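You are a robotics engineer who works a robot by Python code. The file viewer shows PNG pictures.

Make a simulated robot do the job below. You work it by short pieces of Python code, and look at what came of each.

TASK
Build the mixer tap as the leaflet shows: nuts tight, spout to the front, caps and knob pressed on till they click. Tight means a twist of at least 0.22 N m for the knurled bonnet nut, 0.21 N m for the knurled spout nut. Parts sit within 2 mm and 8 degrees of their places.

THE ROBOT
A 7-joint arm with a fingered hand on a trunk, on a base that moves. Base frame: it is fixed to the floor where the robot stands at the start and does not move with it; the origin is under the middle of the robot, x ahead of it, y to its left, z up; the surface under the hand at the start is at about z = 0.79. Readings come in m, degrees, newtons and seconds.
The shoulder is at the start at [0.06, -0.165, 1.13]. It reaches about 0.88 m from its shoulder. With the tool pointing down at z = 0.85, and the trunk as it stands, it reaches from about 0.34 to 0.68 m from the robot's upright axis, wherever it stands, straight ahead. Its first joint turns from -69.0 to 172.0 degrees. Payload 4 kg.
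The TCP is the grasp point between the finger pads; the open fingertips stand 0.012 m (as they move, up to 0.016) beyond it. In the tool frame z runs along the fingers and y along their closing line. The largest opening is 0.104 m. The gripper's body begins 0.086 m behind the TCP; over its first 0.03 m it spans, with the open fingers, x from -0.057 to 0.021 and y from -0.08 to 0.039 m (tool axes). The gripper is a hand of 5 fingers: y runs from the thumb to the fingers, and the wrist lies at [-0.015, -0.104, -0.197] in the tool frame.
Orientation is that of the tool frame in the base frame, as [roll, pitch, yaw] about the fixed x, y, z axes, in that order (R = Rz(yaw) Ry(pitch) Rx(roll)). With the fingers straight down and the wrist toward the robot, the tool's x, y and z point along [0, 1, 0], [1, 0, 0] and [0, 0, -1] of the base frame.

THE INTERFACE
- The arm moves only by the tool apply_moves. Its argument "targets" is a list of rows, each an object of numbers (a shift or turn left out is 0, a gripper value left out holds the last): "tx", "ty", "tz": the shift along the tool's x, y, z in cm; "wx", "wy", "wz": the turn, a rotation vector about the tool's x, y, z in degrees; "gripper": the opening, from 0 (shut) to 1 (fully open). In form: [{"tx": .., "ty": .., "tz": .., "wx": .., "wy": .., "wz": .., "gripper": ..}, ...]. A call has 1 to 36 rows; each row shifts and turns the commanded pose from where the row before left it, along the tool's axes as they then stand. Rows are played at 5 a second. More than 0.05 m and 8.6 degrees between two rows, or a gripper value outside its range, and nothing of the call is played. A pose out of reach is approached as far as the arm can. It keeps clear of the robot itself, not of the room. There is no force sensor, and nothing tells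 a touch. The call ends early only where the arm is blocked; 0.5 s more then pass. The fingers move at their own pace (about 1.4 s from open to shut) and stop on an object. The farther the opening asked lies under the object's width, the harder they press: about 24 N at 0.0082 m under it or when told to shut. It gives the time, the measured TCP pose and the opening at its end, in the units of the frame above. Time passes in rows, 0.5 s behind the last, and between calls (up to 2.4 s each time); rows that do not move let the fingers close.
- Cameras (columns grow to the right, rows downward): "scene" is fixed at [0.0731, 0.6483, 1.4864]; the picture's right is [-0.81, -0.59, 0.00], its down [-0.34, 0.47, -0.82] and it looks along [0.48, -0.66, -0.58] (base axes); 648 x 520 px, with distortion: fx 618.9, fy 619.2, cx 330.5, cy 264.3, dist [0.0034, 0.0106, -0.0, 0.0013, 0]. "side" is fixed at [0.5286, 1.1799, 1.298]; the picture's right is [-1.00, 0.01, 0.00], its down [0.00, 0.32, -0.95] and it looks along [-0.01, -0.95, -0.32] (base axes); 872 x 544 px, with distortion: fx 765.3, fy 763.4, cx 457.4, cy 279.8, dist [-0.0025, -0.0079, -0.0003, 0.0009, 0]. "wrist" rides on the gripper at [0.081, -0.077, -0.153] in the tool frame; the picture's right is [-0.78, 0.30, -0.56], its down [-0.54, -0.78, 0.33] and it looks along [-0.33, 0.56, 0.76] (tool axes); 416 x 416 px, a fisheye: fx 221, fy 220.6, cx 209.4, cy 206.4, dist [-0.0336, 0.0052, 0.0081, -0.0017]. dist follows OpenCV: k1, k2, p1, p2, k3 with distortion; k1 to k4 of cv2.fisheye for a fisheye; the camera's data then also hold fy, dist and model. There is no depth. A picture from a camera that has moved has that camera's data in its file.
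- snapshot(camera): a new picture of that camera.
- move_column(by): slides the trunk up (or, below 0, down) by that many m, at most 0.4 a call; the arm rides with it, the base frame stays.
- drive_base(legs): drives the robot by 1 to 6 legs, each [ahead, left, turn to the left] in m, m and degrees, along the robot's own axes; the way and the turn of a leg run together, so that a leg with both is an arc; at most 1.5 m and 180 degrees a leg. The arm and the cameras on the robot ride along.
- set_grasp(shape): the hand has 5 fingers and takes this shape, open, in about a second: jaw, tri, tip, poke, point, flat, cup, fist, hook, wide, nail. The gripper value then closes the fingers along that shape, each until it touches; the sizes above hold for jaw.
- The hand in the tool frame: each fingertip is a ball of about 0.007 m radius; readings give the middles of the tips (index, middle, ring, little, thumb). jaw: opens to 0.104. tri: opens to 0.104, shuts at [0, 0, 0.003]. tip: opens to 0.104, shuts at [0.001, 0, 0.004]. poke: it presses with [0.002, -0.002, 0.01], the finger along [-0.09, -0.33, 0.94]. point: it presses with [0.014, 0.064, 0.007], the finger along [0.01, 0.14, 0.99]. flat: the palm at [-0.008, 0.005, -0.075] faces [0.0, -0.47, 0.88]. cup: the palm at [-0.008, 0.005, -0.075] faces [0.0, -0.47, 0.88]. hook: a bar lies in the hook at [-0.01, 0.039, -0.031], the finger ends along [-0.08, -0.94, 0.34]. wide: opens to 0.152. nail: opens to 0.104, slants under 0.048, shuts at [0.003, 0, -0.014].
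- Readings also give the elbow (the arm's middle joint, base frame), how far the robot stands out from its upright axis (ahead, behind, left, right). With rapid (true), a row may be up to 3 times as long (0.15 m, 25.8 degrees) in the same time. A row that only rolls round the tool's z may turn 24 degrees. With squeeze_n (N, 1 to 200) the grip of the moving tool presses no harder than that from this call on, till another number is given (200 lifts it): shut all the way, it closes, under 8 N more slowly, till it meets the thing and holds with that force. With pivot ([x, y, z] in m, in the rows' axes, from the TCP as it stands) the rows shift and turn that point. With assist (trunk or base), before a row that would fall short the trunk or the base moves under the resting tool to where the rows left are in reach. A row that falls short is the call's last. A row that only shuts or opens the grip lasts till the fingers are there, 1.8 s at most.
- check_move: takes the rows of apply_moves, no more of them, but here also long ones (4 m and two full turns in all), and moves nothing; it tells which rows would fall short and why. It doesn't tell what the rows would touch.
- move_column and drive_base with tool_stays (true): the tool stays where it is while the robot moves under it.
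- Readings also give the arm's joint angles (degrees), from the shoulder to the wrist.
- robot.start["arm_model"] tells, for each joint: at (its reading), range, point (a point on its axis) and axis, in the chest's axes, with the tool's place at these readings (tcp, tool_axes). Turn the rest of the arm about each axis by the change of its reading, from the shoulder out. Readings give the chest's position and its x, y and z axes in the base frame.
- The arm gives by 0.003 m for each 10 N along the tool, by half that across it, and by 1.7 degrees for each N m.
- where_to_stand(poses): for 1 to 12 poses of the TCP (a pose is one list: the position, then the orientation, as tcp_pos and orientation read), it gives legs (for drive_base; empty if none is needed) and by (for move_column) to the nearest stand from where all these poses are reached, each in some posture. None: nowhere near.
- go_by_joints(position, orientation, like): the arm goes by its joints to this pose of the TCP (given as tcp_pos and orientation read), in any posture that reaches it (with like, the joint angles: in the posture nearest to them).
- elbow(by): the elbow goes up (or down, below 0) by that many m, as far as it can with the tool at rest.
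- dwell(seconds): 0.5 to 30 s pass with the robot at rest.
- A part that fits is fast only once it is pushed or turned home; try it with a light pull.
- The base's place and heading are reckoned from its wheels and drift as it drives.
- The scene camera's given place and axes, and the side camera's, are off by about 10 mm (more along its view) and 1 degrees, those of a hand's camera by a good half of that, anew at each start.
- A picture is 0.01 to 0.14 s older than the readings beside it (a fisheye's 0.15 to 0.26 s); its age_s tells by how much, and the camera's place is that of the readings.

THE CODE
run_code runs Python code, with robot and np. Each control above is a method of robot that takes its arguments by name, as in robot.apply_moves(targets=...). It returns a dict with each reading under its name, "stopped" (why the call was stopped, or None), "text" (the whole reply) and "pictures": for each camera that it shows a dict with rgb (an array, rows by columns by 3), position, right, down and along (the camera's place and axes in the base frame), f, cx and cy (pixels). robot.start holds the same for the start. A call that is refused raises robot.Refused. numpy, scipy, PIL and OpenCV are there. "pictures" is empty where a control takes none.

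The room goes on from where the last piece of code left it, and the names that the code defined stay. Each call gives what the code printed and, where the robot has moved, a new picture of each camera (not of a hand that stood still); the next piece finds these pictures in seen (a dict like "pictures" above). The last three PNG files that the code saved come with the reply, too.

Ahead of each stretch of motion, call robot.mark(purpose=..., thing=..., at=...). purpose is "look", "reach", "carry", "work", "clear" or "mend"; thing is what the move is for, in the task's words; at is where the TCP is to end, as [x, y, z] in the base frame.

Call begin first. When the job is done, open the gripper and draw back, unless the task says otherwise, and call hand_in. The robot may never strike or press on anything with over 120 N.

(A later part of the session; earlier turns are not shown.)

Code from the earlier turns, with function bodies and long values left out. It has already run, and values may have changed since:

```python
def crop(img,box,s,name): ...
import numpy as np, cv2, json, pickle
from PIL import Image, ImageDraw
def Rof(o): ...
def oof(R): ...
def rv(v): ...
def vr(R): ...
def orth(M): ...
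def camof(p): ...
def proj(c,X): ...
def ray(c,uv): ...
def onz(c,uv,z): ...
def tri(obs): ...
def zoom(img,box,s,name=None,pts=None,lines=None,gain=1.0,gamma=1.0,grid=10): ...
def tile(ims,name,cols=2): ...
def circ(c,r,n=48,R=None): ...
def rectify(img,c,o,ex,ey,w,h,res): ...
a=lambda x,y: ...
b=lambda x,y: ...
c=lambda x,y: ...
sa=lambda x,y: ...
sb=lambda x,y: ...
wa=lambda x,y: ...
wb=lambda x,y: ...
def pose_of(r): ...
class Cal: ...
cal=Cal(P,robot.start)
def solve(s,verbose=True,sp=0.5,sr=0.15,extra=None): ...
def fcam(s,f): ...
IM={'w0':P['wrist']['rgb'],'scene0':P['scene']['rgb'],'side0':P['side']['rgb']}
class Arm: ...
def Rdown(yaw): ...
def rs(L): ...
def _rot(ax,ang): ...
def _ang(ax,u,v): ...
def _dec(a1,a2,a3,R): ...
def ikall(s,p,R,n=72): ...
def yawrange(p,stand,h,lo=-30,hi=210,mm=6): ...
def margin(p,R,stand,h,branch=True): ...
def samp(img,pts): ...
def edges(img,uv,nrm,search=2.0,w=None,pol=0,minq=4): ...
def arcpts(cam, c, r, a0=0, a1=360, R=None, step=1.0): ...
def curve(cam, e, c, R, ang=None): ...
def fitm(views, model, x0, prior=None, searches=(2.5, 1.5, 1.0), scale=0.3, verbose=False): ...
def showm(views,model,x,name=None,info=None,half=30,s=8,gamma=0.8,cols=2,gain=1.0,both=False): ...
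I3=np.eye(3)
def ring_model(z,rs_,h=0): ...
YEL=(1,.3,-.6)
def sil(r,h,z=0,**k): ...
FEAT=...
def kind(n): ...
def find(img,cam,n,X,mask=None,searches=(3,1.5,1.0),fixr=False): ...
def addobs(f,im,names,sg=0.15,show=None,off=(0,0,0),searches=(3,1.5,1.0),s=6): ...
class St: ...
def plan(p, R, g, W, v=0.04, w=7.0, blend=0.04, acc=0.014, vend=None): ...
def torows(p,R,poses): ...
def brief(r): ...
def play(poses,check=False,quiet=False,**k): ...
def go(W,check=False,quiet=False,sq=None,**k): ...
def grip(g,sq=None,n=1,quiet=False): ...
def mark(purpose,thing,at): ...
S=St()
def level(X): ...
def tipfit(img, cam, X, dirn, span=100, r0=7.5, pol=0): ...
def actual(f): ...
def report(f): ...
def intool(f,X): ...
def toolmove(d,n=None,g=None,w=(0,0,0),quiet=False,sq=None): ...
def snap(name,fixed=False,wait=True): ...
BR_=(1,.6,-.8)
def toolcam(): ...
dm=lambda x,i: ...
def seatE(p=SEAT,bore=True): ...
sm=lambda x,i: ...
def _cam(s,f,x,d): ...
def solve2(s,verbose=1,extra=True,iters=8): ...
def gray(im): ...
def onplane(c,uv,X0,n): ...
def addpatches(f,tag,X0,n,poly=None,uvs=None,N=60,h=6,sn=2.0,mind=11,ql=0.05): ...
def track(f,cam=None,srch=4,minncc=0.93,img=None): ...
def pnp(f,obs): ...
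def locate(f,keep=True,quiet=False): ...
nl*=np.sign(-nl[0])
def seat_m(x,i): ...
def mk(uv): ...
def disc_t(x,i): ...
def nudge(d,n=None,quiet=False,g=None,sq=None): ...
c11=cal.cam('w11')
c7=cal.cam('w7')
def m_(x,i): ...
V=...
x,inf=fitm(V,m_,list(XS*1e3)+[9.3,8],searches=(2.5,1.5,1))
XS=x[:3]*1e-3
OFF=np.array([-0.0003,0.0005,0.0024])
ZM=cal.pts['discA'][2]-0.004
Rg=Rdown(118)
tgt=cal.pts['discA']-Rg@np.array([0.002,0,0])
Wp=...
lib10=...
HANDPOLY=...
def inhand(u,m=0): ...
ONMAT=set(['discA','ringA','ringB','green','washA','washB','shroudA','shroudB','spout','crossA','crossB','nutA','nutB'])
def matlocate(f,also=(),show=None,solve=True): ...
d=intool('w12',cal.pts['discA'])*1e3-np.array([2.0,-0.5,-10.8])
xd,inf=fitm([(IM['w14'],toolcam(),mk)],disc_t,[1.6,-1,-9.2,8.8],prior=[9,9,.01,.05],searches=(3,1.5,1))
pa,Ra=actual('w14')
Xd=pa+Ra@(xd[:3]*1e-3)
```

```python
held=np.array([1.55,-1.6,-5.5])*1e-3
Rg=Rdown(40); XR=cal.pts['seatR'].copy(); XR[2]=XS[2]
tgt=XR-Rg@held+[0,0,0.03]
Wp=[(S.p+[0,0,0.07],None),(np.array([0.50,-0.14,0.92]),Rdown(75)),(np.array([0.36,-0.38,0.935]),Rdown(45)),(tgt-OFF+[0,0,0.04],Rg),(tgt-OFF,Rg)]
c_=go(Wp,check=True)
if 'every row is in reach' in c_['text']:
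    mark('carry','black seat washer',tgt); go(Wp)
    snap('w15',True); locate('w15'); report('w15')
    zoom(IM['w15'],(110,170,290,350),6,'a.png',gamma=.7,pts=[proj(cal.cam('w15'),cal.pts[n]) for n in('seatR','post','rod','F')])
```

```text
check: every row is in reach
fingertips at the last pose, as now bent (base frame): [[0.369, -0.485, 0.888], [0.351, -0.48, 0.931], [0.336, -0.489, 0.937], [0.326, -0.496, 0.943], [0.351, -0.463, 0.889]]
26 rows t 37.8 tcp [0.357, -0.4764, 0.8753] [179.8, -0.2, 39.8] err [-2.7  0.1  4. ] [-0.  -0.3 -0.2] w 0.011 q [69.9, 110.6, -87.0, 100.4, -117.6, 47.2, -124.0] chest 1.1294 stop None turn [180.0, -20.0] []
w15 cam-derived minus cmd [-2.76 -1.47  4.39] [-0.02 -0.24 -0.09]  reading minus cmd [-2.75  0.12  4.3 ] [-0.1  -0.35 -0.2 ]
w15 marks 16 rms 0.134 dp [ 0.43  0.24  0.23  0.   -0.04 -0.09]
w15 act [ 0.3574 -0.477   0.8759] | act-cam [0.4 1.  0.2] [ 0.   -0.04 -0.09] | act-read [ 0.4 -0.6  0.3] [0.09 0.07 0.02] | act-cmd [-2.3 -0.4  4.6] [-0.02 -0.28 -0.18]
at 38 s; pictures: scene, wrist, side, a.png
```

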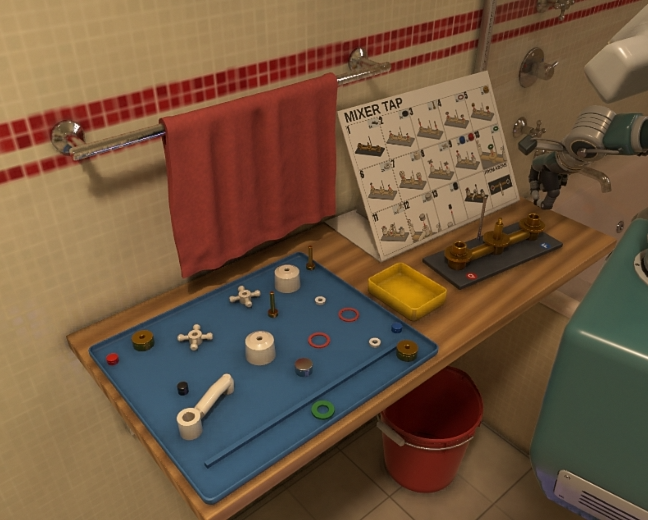

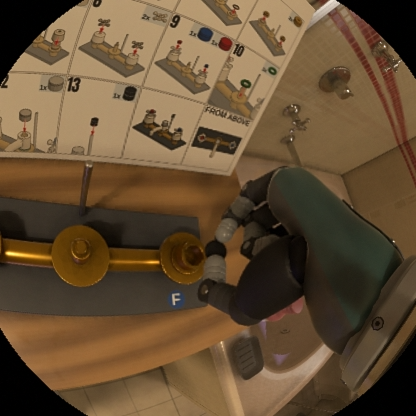

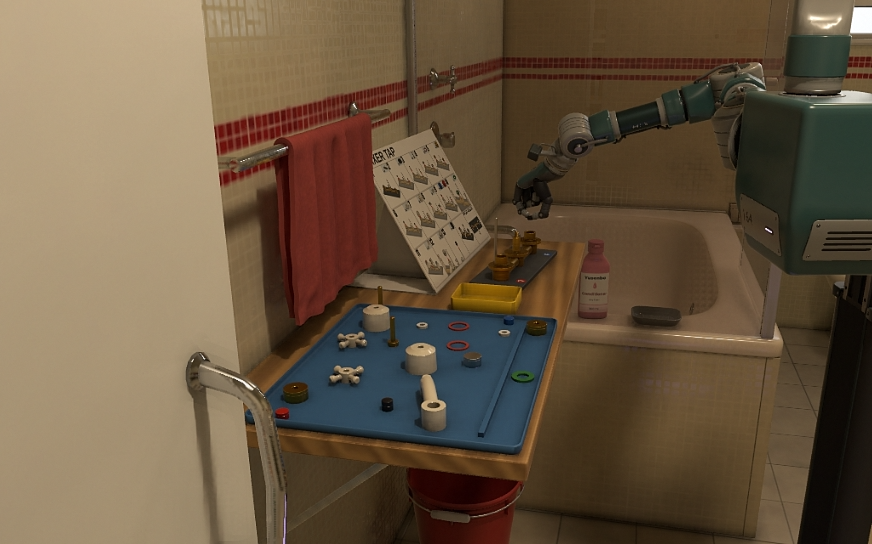

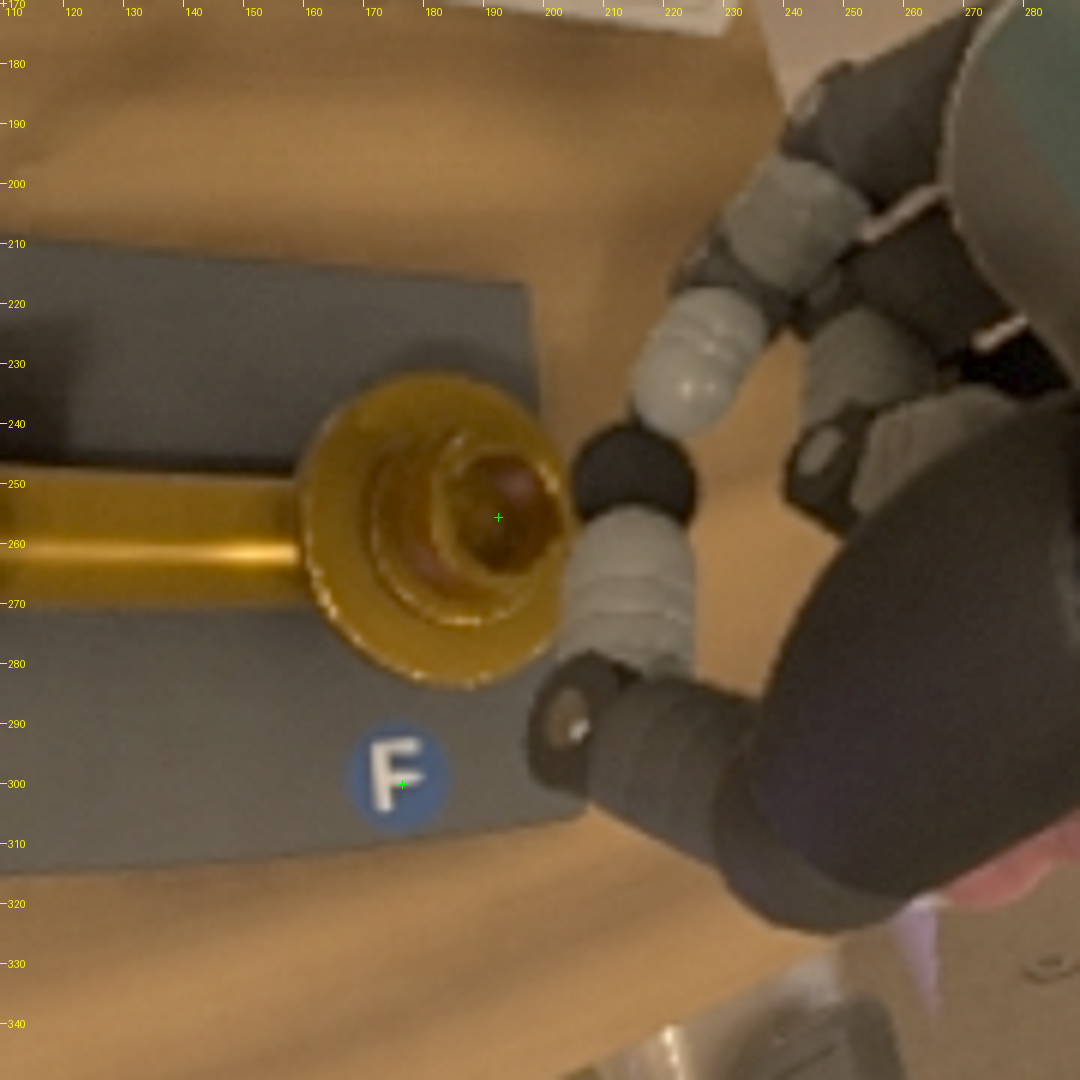

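```python
# leaflet plane from the tracked marks
LP=np.array([cal.pts[n] for n in cal.patch if n.startswith('lf') and sum(o[1]==n for o in cal.obs)>=5]); LC=LP.mean(0); u_,s_,vt=np.linalg.svd(LP-LC); nl2=vt[2]*np.sign(vt[2]@nl); print(nl2,nl,np.std((LP-LC)@nl2)*1e3,(LC-cal.pts['lfBL'])@nl)
print(addpatches('w15','lf',LC,nl2,poly=[(12,150),(12,100),(75,25),(150,10),(305,10),(228,168)],N=70,sn=3))
print(addpatches('w15','pl',cal.pts['C'],[0,0,1],uvs=[(176,299),(197,217),(230,175)],h=7,sn=4))
c15=cal.cam('w15'); c15X=onz(c15,(175.7,298.8),cal.pts['C'][2]); cal.pts['F']=c15X
addobs('w15','w15',['F','seatR'],searches=(3,1.5,1),show='c.png')
for f in('w7','w8','w9','w11'): locate(f)
cal.solve(1); report('w15'); print({n:cal.pts[n] for n in('C','F','seatL','seatR')})
c15=cal.cam('w15')
ex2=np.cross([0,0,1],nl2); ex2/=np.linalg.norm(ex2); up2=np.cross(nl2,ex2); BL=cal.pts['lfBL']-nl2*((cal.pts['lfBL']-LC)@nl2)
im=rectify(IM['w15'],c15,BL+up2*0.19+ex2*0.14,ex2,-up2,0.29,0.2,0.0002)
Image.fromarray(np.clip(im*1.4,0,255).astype(np.uint8)).save('b.png')
zoom(IM['w15'],(30,150,140,300),8,'a.png',gamma=.7)
```

```text
[-0.8258  0.2594  0.5008] [-0.8285  0.2571  0.4974] 0.30981526260615494 0.0005386516622449734
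70
3
w15 {'F': ([-0.3, -0.2], [10.28], np.float64(0.2)), 'seatR': ([0.0, -1.4], [9.37], np.float64(0.31))}
w7 marks 42 rms 0.03 dp [ 0.32 -0.09  0.12  0.02  0.03 -0.06]
w8 marks 116 rms 0.042 dp [ 0.07 -0.09 -0.39  0.02  0.05  0.03]
w9 marks 114 rms 0.044 dp [ 0.07  0.33  0.62 -0.03  0.06 -0.01]
w11 marks 115 rms 0.041 dp [ 0.1  -0.28  0.63  0.   -0.1  -0.02]
cost 166 obs 1530 pts 155
scene [-7.48  2.58  1.87 -0.54  0.15 -0.2 ] +- [1.64 1.17 1.4  0.07 0.07 0.08]
side [ 7.05 -3.29 -8.46 -0.25 -0.2   0.25] +- [1.72 1.83 1.58 0.06 0.07 0.07]
wrist [0.26 7.66 6.67 0.13 0.17 0.36] +- [0.38 0.38 0.43 0.07 0.06 0.08]
{'scene': (30, 0.08), 'side': (30, 0.08), 'w0': (26, 0.11), 'w1': (13, 0.05), 'w3': (7, 0.06), 'w4': (6, 0.05), 'w6': (6, 0.08), 'w6b': (6, 0.03), 'w2': (25, 0.05), 'w10': (64, 0.03), 'w12': (6, 0.08), 'w13': (5, 0.09), 'w14': (6, 0.11), 'w15': (72, 0.01), 'w7': (115, 0.02), 'w8': (117, 0.03), 'w9': (115, 0.03), 'w11': (116, 0.02)}
outliers {'side': [('F', [-0.8, 0.0])]}
w15 act [ 0.357  -0.4771  0.876 ] | act-cam [0.  0.9 0.4] [-0.01 -0.03 -0.11] | act-read [ 0.  -0.7  0.4] [0.07 0.08 0.  ] | act-cmd [-2.7 -0.6  4.7] [-0.03 -0.26 -0.2 ]
{'C': array([ 0.3965, -0.274 ,  0.8023]), 'F': array([ 0.3206, -0.4599,  0.8022]), 'seatL': array([ 0.435 , -0.2896,  0.8496]), 'seatR': array([ 0.3592, -0.4754,  0.8496])}
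at 38 s; pictures: c.png, b.png, a.png
```

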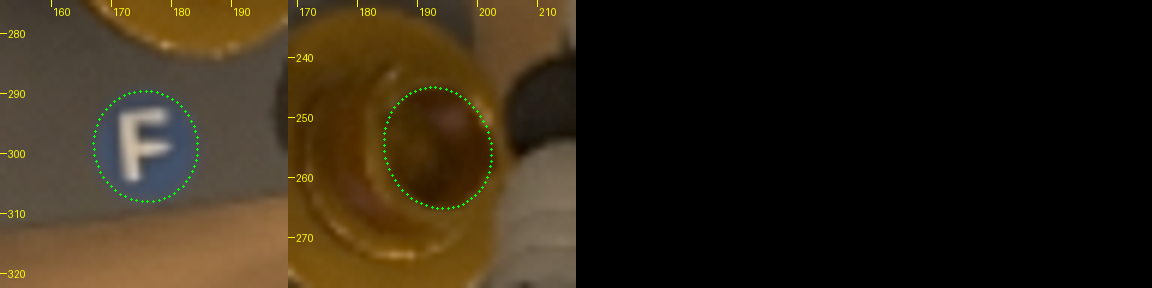

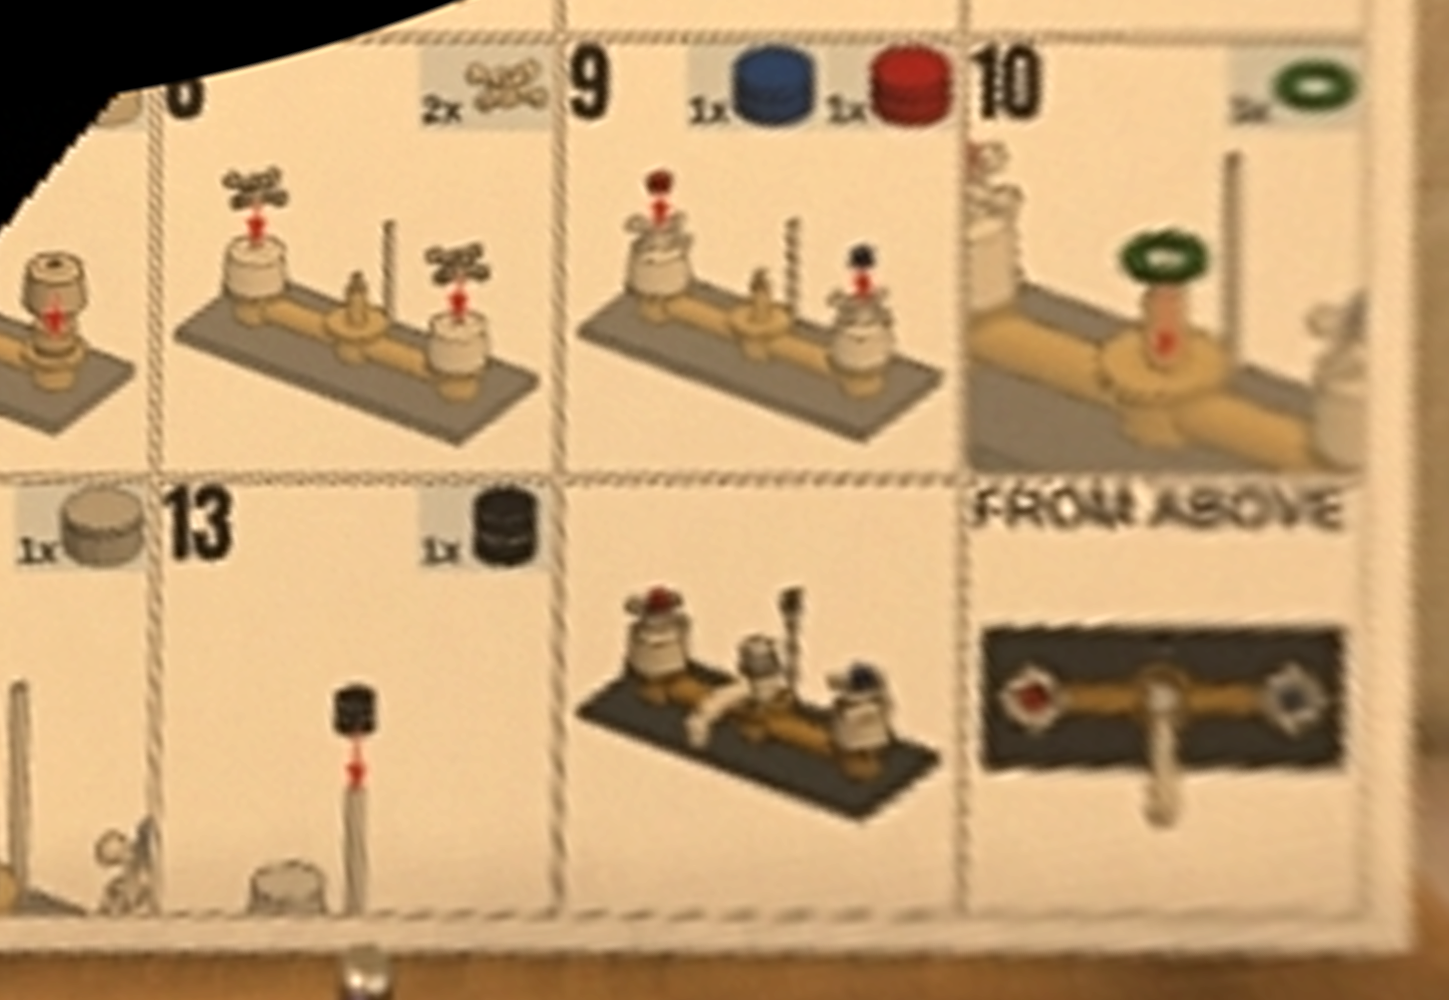

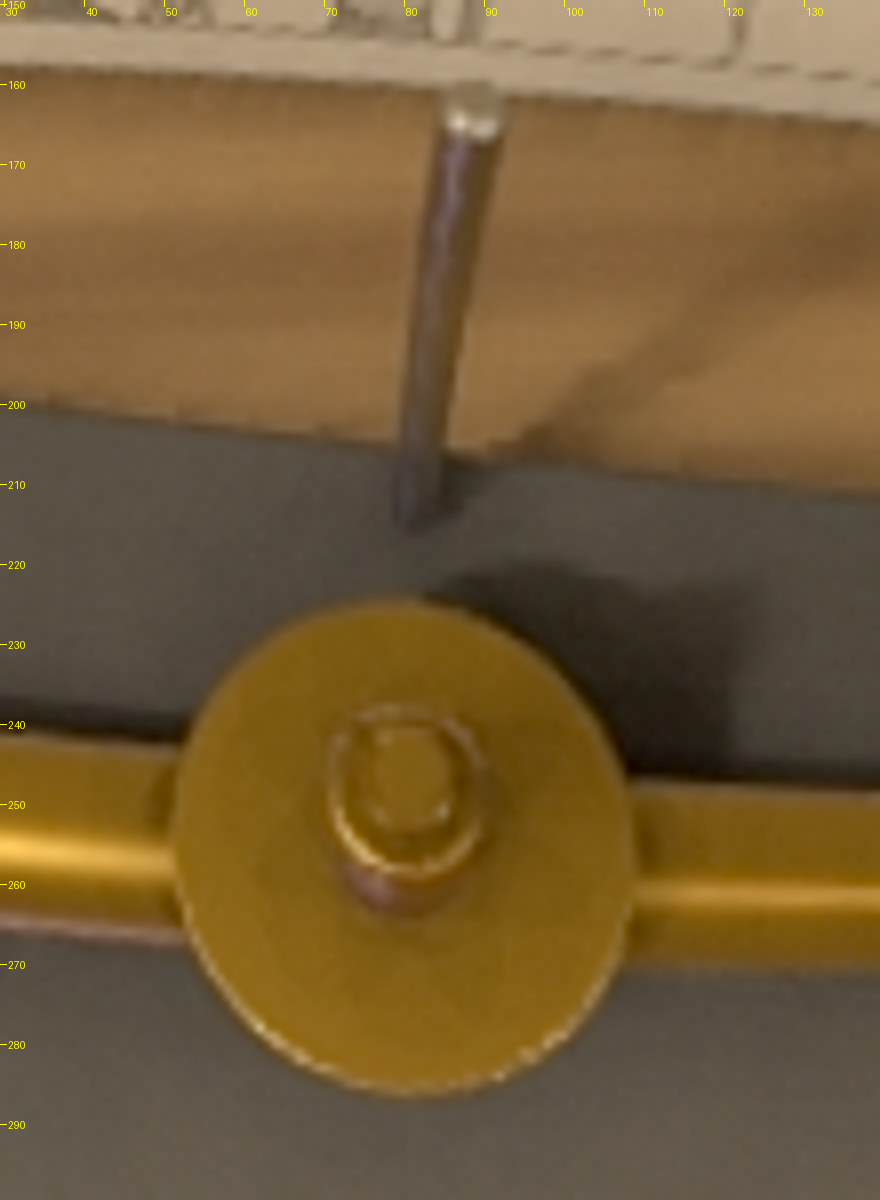

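```python
def seat_m2(x,i):
    c=np.array(x[:3])*1e-3; rb,rf,zf,tf=np.array(x[3:7])*1e-3
    FLG=[dict(r=rf,z=-zf,a=(-150,-92),w=BR_,pol=-1),dict(r=rf,z=-zf-tf,a=(-88,-35),w=BR_,pol=-1),dict(r=rf,z=-zf-tf,a=(35,88),w=BR_,pol=-1),dict(r=rf,z=-zf,a=(92,140),w=BR_,pol=-1)]
    return c,I3,[dict(r=rb,z=0,w=(1,1,0),pol=1)]+FLG
x,inf=fitm([(IM['w15'],c15,lambda uv:(uv[:,0]<202)|(uv[:,1]<262))],seat_m2,list(cal.pts['seatR'][:2]*1e3)+[849.4,9.3,26.05,17,1],prior=[9,9,.01,1,1,.3,.3],searches=(2,1.5,1)); print(x,inf['sd'],inf['rms'],inf['per'])
ims=showm([(IM['w15'],c15)],seat_m2,x,half=32,s=10,gamma=.6); XR=x[:3]*1e-3
xd,inf=fitm([(IM['w15'],toolcam(),mk)],disc_t,[1.6,-1,-9.5,8.8],prior=[9,9,.01,.05],searches=(2,1.5,1)); print(xd,inf['sd'],inf['rms'],inf['per'])
ims+=showm([(IM['w15'],toolcam())],disc_t,xd,half=16,s=20,gamma=.6); tile(ims,'b.png')
pa,Ra=actual('w15'); Xd=pa+Ra@(xd[:3]*1e-3); d=XR+[0,0,0.004+0.003]-Xd; print(d*1e3)
mark('carry','black seat washer',pa+d)
go([(S.p+d*[1,1,.5],),(S.p+d,)],v=0.012,acc=0.005)
snap('w16',True); addobs('w16','w16',['F']); locate('w16'); report('w16')
def discview(f,X,z=-9.5):
    xd,inf=fitm([(IM[f],toolcam(),mk)],disc_t,[1.6,-1.4,z,8.8],prior=[9,9,.01,.02],searches=(1.5,1)); print(xd,inf['sd'],inf['rms'],inf['per'])
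    pa,Ra=actual(f); Xd=pa+Ra@(xd[:3]*1e-3); print('seat - disc top',(X-Xd)*1e3); c=cal.cam(f)
    L=[proj(c,circ(X,.0093)),proj(c,circ(X,.0123)),proj(c,circ(Xd,.00875)),proj(c,circ(Xd-[0,0,.004],.00875))]
    tile([zoom(IM[f],(190,228,236,274),14,gamma=.55),zoom(IM[f],(190,228,236,274),14,gamma=.55,lines=L)],'a.png')
    return Xd
Xd=discview('w16',XR)
```

```text
[ 359.5335 -475.5243  849.4       9.3385   25.9273   16.7797    0.9134] [0.0766 0.1237 0.0133 0.098  0.0841 0.3483 0.3907] 0.2565163251214998 [(0, 0, 61, 0.06), (0, 1, 26, 0.05), (0, 2, 18, 0.38), (0, 3, 24, -0.04), (0, 4, 12, -0.12)]
[ 1.7745 -1.7062 -9.5001  8.833 ] [0.0989 0.2091 0.0133 0.076 ] 0.18616899534111417 [(0, 0, 15, 0.04), (0, 1, 17, 0.02)]
[  2.2797  -0.8739 -29.1432]
5 rows t 39.5 tcp [0.3594, -0.478, 0.8463] [179.7, -0.2, 39.8] err [-2.6 -0.6  4.1] [-0.1 -0.3 -0.2] w 0.011 q [68.4, 108.6, -90.4, 98.8, -120.7, 43.2, -120.1] chest 1.1294 stop None turn [170.0, -20.0] []
w16 cam-derived minus cmd [-1.33 -0.79  3.81] [-0.06 -0.23 -0.13]  reading minus cmd [-2.63 -0.81  3.85] [-0.17 -0.27 -0.2 ]
w16 {'F': ([0.3, 0.5], [10.29], np.float64(0.22))}
w16 marks 67 rms 0.101 dp [ 0.17 -0.49  0.19  0.01 -0.2   0.01]
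w16 act [ 0.3602 -0.4787  0.8462] | act-cam [-0.5 -0.5  0.2] [ 0.01 -0.2   0.01] | act-read [ 0.8 -0.5  0.2] [ 0.12 -0.16  0.08] | act-cmd [-1.8 -1.3  4. ] [-0.05 -0.43 -0.12]
[ 1.7336 -1.4741 -9.5     8.8005] [0.1298 0.2313 0.0133 0.0262] 0.19187044511137855 [(0, 0, 14, 0.0), (0, 1, 15, 0.08)]
seat - disc top [-1.0047  0.9041 -6.2758]
at 40 s; pictures: scene, wrist, side, b.png, a.png
```

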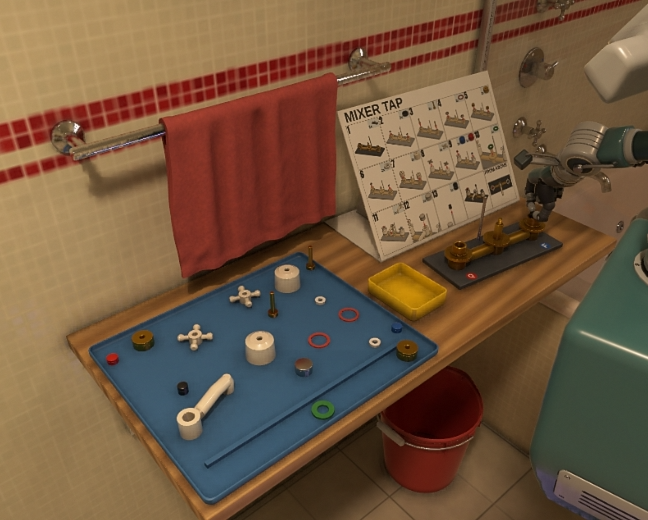

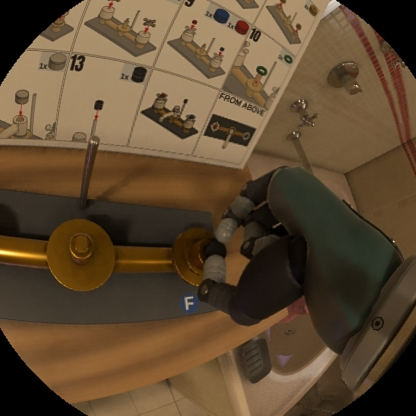

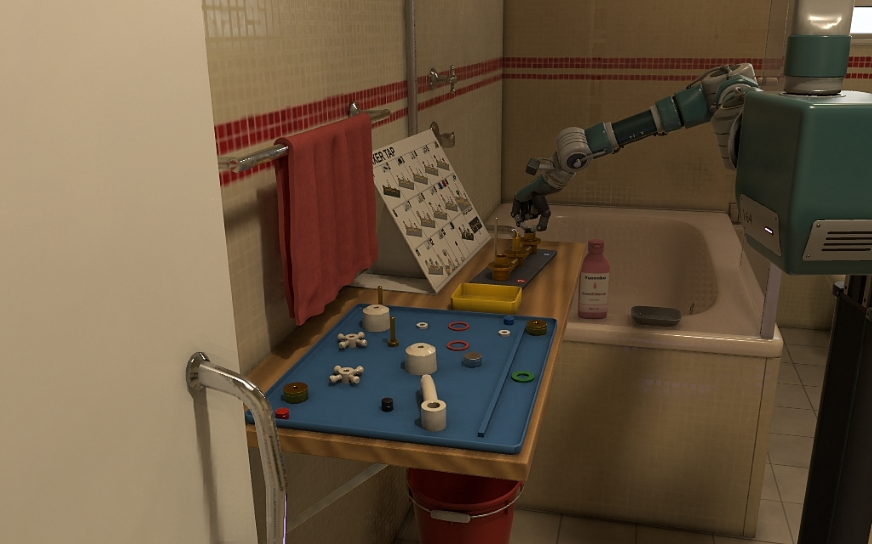

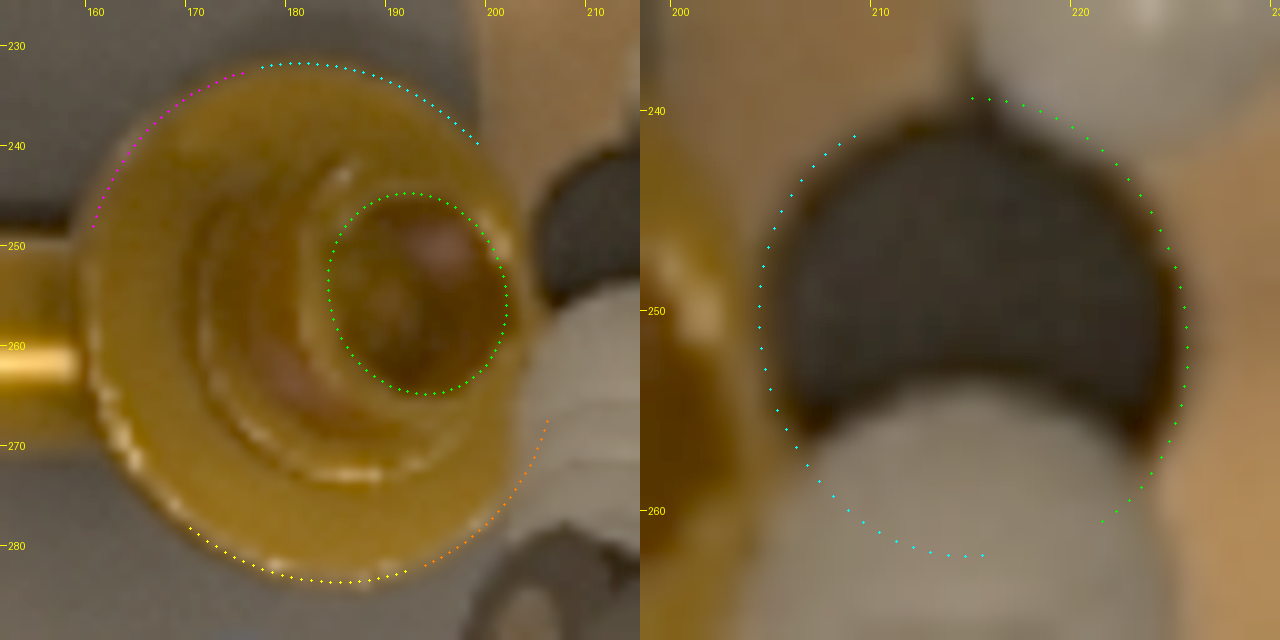

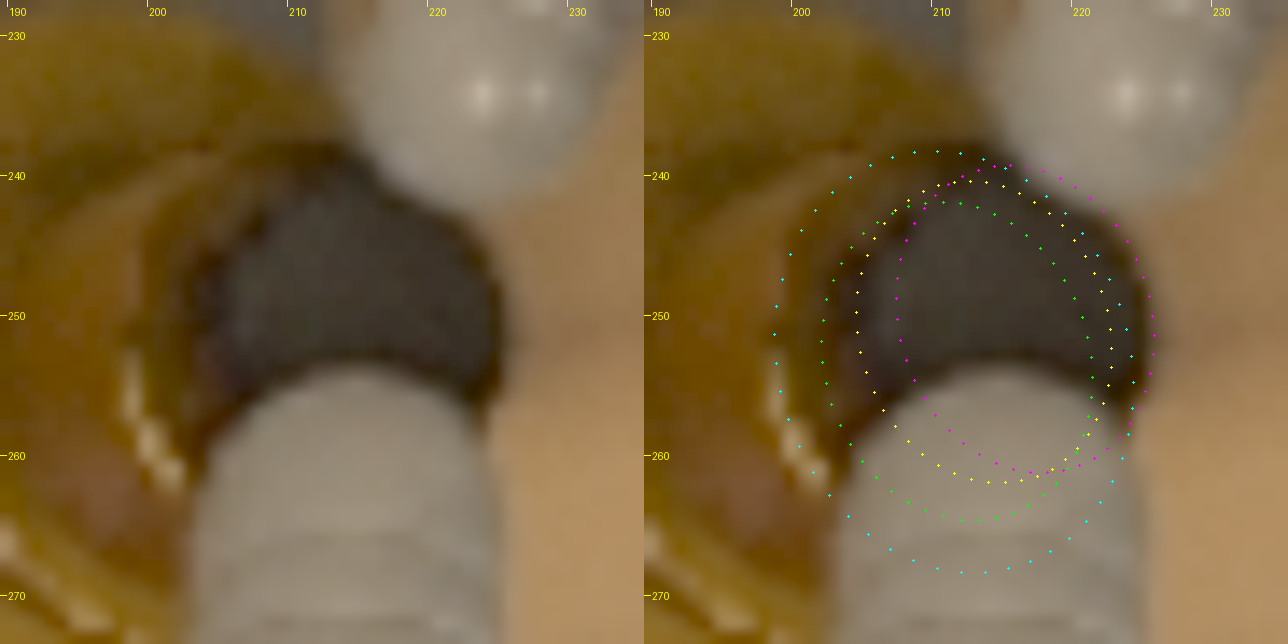

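```python
cal.solve(0); locate('w16'); cal.solve(0); report('w15'); report('w16')
def seat_m3(x,i):
    c,R,E=seat_m2(x,i); return c,R,(E if i==0 else E[1:])
V=[(IM['w15'],cal.cam('w15'),lambda uv:(uv[:,0]<202)|(uv[:,1]<262)),(IM['w16'],cal.cam('w16'),lambda uv:(uv[:,0]<195)|((uv[:,0]<211)&(uv[:,1]<240)))]
x,inf=fitm(V,seat_m3,list(XR*1e3)+[9.3,26.05,17,1],prior=[9,9,.3,1,1,.3,.3],searches=(2,1.5,1)); print(x,inf['sd'],inf['rms'],inf['per']); XR=x[:3]*1e-3
Xd=discview('w16',XR); d=(XR+[0,0,0.0043]-Xd)*1e3
nudge(d,1)
snap('w17',True); addobs('w17','w17',['F']); locate('w17'); report('w17'); Xd=discview('w17',XR)
```

```text
w16 marks 67 rms 0.028 dp [-0.   -0.16  0.63  0.01 -0.03 -0.07]
w15 act [ 0.357  -0.477   0.8759] | act-cam [0.1 0.9 0.2] [-0.01 -0.03 -0.09] | act-read [ 0.  -0.6  0.3] [0.08 0.08 0.02] | act-cmd [-2.7 -0.5  4.6] [-0.02 -0.26 -0.19]
w16 act [ 0.36   -0.4784  0.8466] | act-cam [-0.7 -0.2  0.6] [ 0.01 -0.03 -0.07] | act-read [ 0.6 -0.2  0.6] [0.12 0.   0.01] | act-cmd [-2.  -1.   4.5] [-0.05 -0.26 -0.19]
[ 359.6215 -475.4036  849.347     9.3472   25.954    16.918     0.8132] [0.074  0.2718 0.4151 0.0984 0.0914 0.2752 0.4477] 0.2426626248268987 [(0, 0, 61, 0.05), (0, 1, 26, 0.05), (0, 2, 21, 0.48), (0, 3, 24, -0.07), (0, 4, 12, -0.07), (1, 0, 22, -0.11), (1, 1, 18, 0.16), (1, 2, 12, -0.08)]
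[ 1.722  -1.4562 -9.5     8.8005] [0.1299 0.2318 0.0133 0.0262] 0.18921699785703822 [(0, 0, 14, 0.0), (0, 1, 15, 0.08)]
seat - disc top [-0.7734  0.7223 -6.758 ]
1 rows t 41.0 tcp [0.3593, -0.4788, 0.843] [179.7, -0.2, 39.8] err [-2.  -2.1  3.3] [-0.1 -0.3 -0.2] w 0.0115 q [68.3, 108.5, -90.9, 98.8, -121.2, 42.7, -119.5] chest 1.1294 stop None turn [170.0, -20.0] []
w17 cam-derived minus cmd [-2.14 -0.84  3.96] [-0.11 -0.27 -0.22]  reading minus cmd [-1.75 -2.03  3.2 ] [-0.1  -0.35 -0.3 ]
w17 {'F': ([-0.2, -0.5], [10.22], np.float64(0.2))}
w17 marks 68 rms 0.036 dp [ 0.23  0.52  0.2   0.06 -0.03  0.02]
w17 act [ 0.3595 -0.4776  0.8435] | act-cam [ 0.4 -0.1 -0.2] [ 0.06 -0.03  0.02] | act-read [0.  1.1 0.6] [0.05 0.05 0.1 ] | act-cmd [-1.7 -0.9  3.8] [-0.05 -0.3  -0.2 ]
[ 1.974  -1.3008 -9.5     8.7979] [0.1253 0.2719 0.0133 0.0271] 0.26913175082561464 [(0, 0, 8, -0.62), (0, 1, 17, -0.02)]
seat - disc top [-0.5477 -0.0833 -3.6343]
at 42 s; pictures: scene, wrist, side, a.png
```

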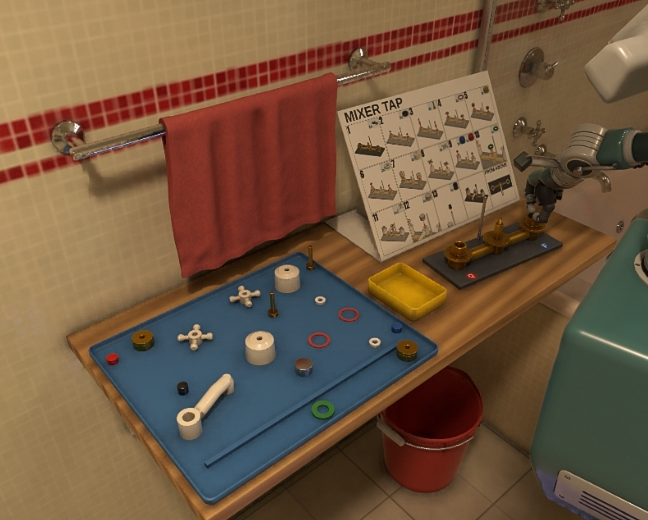

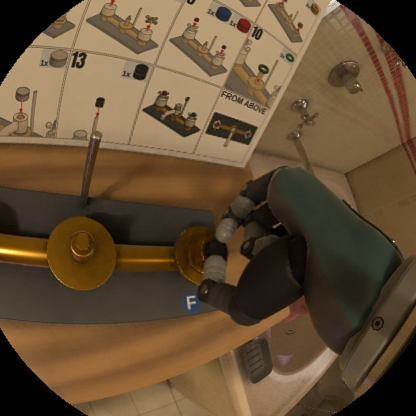

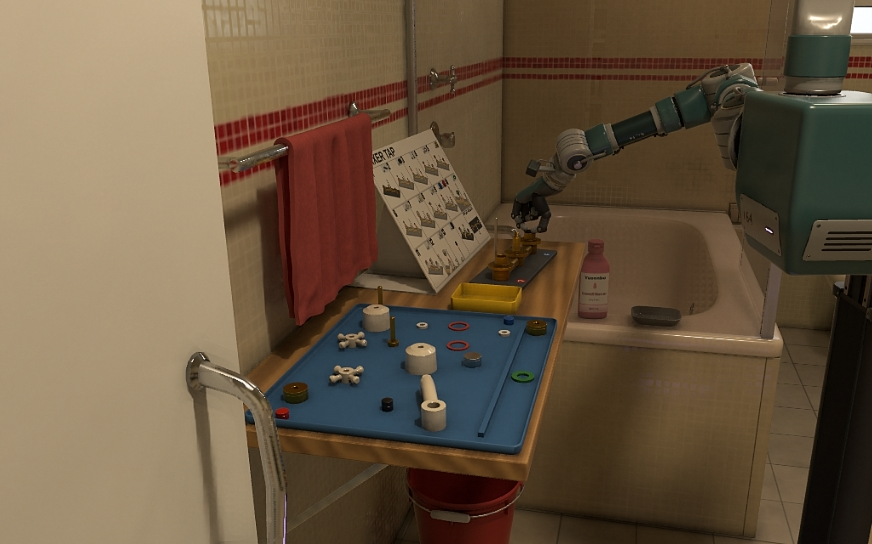

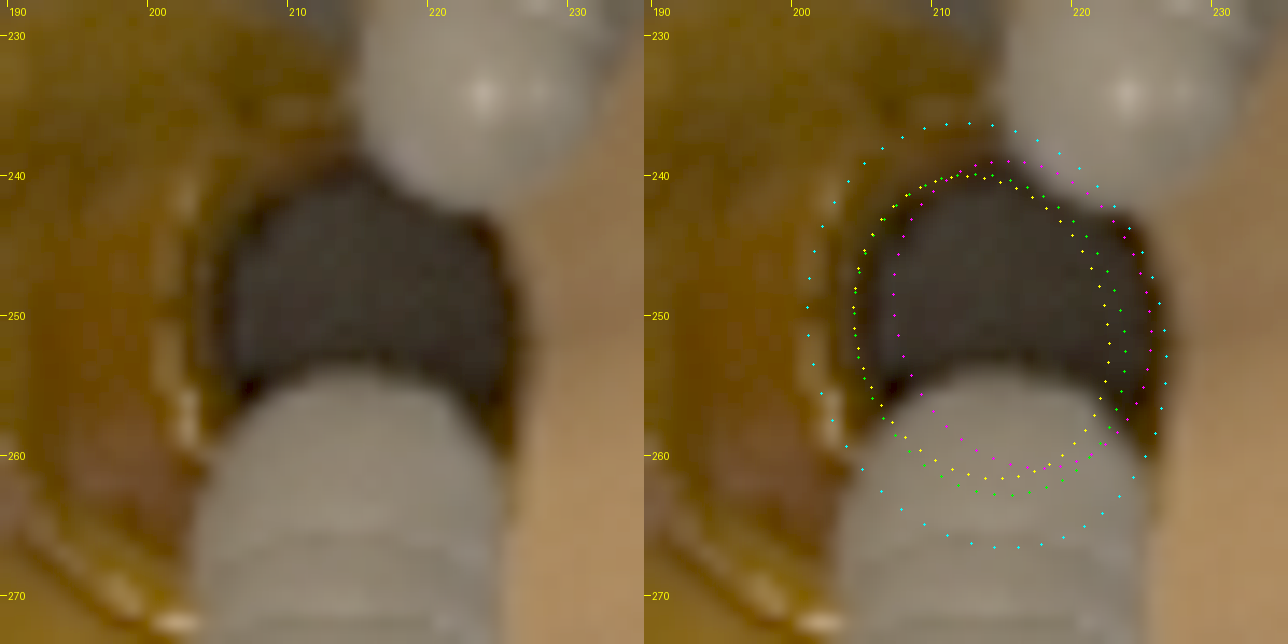

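```python
mark('clear','black seat washer',actual('w17')[0])
r=grip(0.25)
snap('w18',True); addobs('w18','w18',['F']); locate('w18'); report('w18'); cal.solve(0)
V=[(IM['w15'],cal.cam('w15')),(IM['w18'],cal.cam('w18'),lambda uv:uv[:,1]<259)]
x,inf=fitm(V,m_,list(XR*1e3)+[9.3,9.5],prior=[9,9,.3,1,5],searches=(2.5,1.5,1)); print(x,inf['sd'],inf['rms'],inf['per'])
showm(V[1:],lambda x,i:m_(x,1),x,'a.png',half=22,s=14,gamma=.55,both=True);
```

```text
1 rows t 43.0 tcp [0.3603, -0.4767, 0.8436] [179.8, -0.1, 39.8] err [-1.  -0.   3.9] [-0.1 -0.2 -0.2] w 0.0267 q [68.2, 108.4, -90.9, 98.7, -121.3, 42.7, -119.4] chest 1.1294 stop None turn [170.0, -20.0] []
w18 cam-derived minus cmd [-1.8  -0.82  3.45] [-0.1  -0.23 -0.2 ]  reading minus cmd [-0.95 -0.13  4.  ] [-0.17 -0.27 -0.2 ]
w18 {'F': ([-0.2, -0.1], [10.47], np.float64(0.15))}
w18 marks 66 rms 0.043 dp [-0.   -0.24 -0.53  0.05 -0.03  0.  ]
w18 act [ 0.3599 -0.4774  0.8429] | act-cam [ 0.4  0.1 -0.3] [ 0.05 -0.03  0.  ] | act-read [-0.4 -0.6 -0.8] [0.12 0.01 0.  ] | act-cmd [-1.4 -0.7  3.2] [-0.05 -0.26 -0.2 ]
[ 359.3416 -475.5571  849.2856    9.2995   10.8633] [0.1072 0.2902 0.4053 0.0767 0.7451] 0.35026923270385335 [(0, 0, 60, 0.06), (1, 0, 52, -0.07), (1, 1, 11, 0.04)]
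at 44 s; pictures: scene, wrist, side, a.png
```

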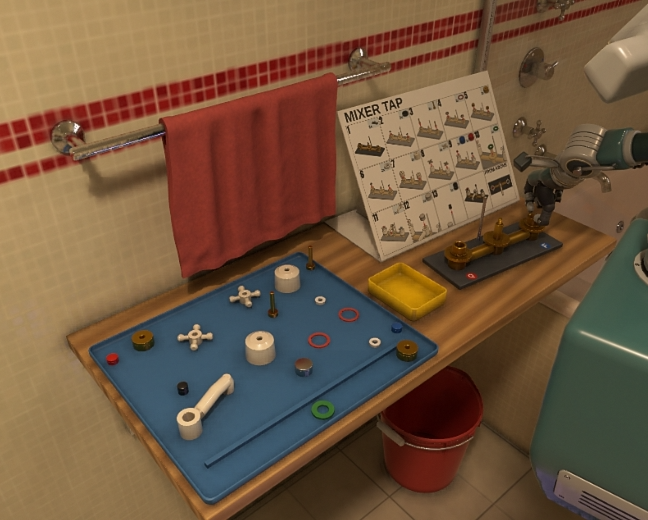

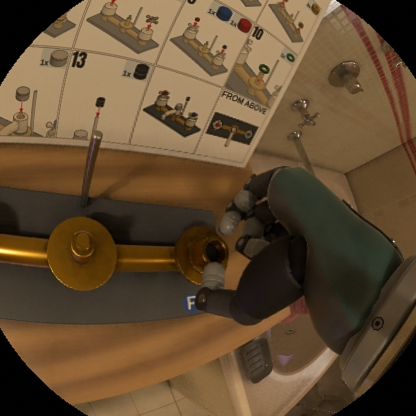

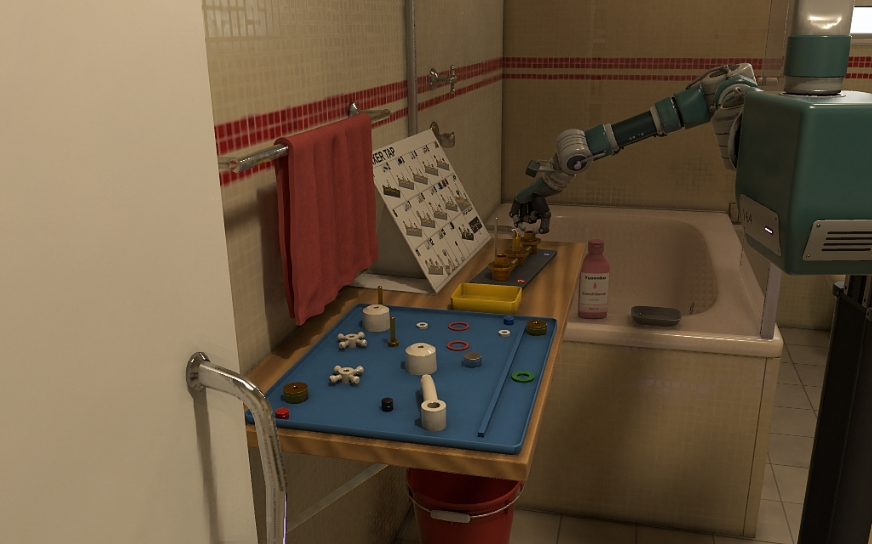

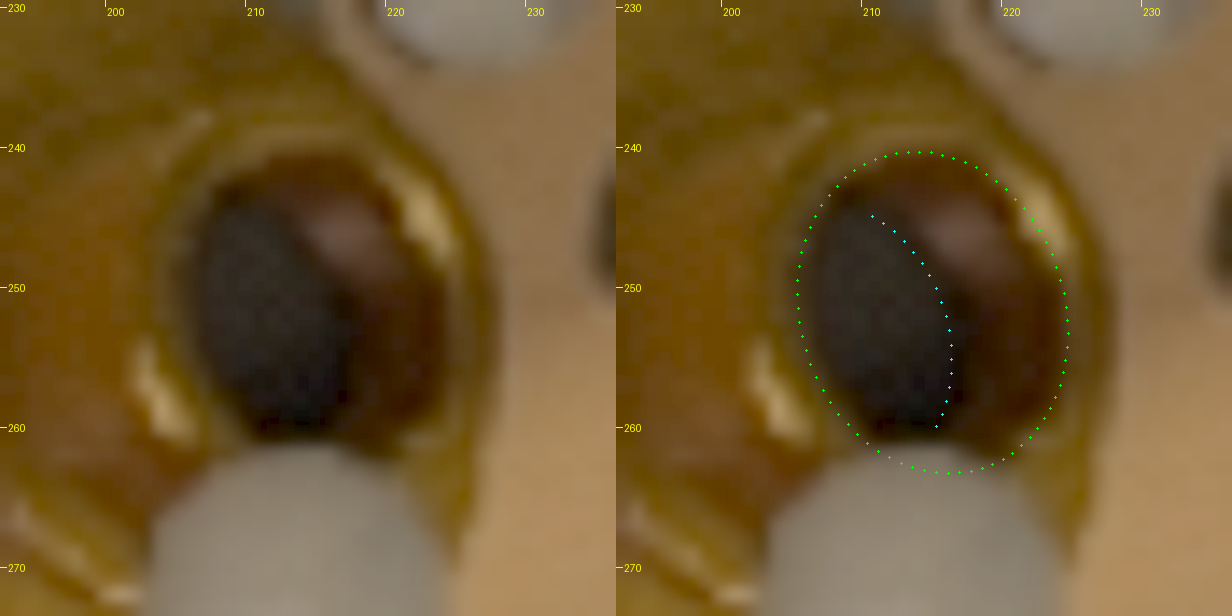

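```python
XR=x[:3]*1e-3; XR[2]=0.8493
cs=cal.cam('scene'); cd=cal.cam('side')
def stem_m(x,i):
    c=np.array([x[0],x[1],ZM*1e3])*1e-3; rf,hf,rs_,H=np.array(x[2:6])*1e-3
    E=[dict(r=rf,z=0,a=(-80,80),w=YEL,pol=-1),dict(r=rf,z=hf,a=(95,135),w=YEL,pol=-1),dict(r=rf,z=hf,a=(225,265),w=YEL,pol=-1),dict(r=rs_,z=(0.022,H-0.003),side=1,w=YEL,pol=-1),dict(r=rs_,z=(0.022,H-0.003),side=-1,w=YEL,pol=-1),dict(r=rs_-.0003,z=H,a=(100,260),w=YEL,pol=-1)]
    return c,I3,E
V=[(IM[f],cal.cam(f)) for f in('w3','w6b','w2')]+[(IM['scene0'],cs),(IM['side0'],cd)]
x,inf=fitm(V,stem_m,list(cal.pts['stemA'][:2]*1e3)+[8.7,6,3.5,50],searches=(3,2,1.5,1)); print(x,inf['sd'],inf['rms']); STA=x.copy()
ims=showm(V,stem_m,x,half=30,s=6,gamma=.7)
V=[(IM[f],cal.cam(f)) for f in('w3','w6b','w2')]+[(IM['scene0'],cs)]
x,inf=fitm(V,lambda x,i:(lambda c,R,E:(c,R,E[:3]))(*stem_m(x,i)),list(cal.pts['stemB'][:2]*1e3)+list(STA[2:]),prior=[9,9,.02,.02,.02,.02],searches=(3,2,1.5,1)); print(x,inf['sd'],inf['rms']); STB=x.copy()
ims+=showm(V,stem_m,x,half=30,s=6,gamma=.7); tile(ims,'a.png',3)
# towel's lower edge: trace it in the scene picture, and cut with the wrist pictures
def redmask(im): 
    f=im.astype(float)+5; return (f[...,0]>1.75*f[...,1])&(f[...,0]>1.75*f[...,2])&(f[...,1]<1.45*f[...,2])
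ms=redmask(IM['scene0']); out=[]
for u in range(190,336,12):
    v=max(v for v in range(150,290) if ms[v-4:v+1,u].all() and v<290-(u-183)*.33)+.5
    row=[]
    for f in('w2','w3','w6b'):
        mw=redmask(IM[f]); zs=np.arange(0.92,0.82,-0.0005); X=onz(cs,np.tile([u,v],(len(zs),1)),zs); p=np.round(proj(cal.cam(f),X)).astype(int)
        ok=(p>=0).all(1)&(p<416).all(1); k=[j for j in range(len(zs)) if ok[j] and mw[p[j,1],p[j,0]]]
        row.append(X[k[0]].round(3).tolist() if k else None)
    print(u,v,row)
```

```text
[632.7245  27.5948   8.5169   8.0945   2.9867  48.666 ] [0.1512 0.0615 0.1042 0.6508 0.0784 0.362 ] 0.4621162957744041
[ 666.7422 -127.2427    6.6719    8.0936    2.9867   48.666 ] [0.2242 0.2258 0.1656 0.0267 0.0267 0.0267] 0.6632773098147405
190 275.5 [[0.75, 0.098, 0.869], None, [0.758, 0.092, 0.862]]
202 269.5 [[0.755, 0.066, 0.861], [0.751, 0.069, 0.864], [0.738, 0.08, 0.876]]
214 268.5 [[0.745, 0.048, 0.857], [0.728, 0.063, 0.873], [0.715, 0.074, 0.884]]
226 261.5 [[0.719, 0.041, 0.879], [0.711, 0.049, 0.887], [0.697, 0.062, 0.9]]
238 256.5 [[0.729, 0.002, 0.863], [0.696, 0.034, 0.895], [0.677, 0.053, 0.912]]
250 249.5 [[0.733, -0.033, 0.858], [0.684, 0.017, 0.904], [0.667, 0.034, 0.92]]
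262 242.5 [[0.708, -0.04, 0.88], [0.67, 0.001, 0.915], [0.665, 0.006, 0.92]]
274 239.5 [[0.716, -0.082, 0.861], [0.655, -0.013, 0.92], [0.655, -0.013, 0.92]]
286 234.5 [[0.719, -0.121, 0.851], [0.648, -0.037, 0.92], [0.648, -0.037, 0.92]]
298 226.5 [[0.707, -0.144, 0.862], [0.648, -0.07, 0.92], [0.648, -0.07, 0.92]]
310 223.5 [[0.696, -0.168, 0.861], [0.637, -0.091, 0.92], [0.637, -0.091, 0.92]]
322 216.5 [[0.685, -0.192, 0.869], [0.634, -0.123, 0.92], [0.634, -0.123, 0.92]]
334 184.5 [[0.688, -0.235, 0.92], [0.688, -0.235, 0.92], [0.688, -0.235, 0.92]]
at 44 s; pictures: a.png
```

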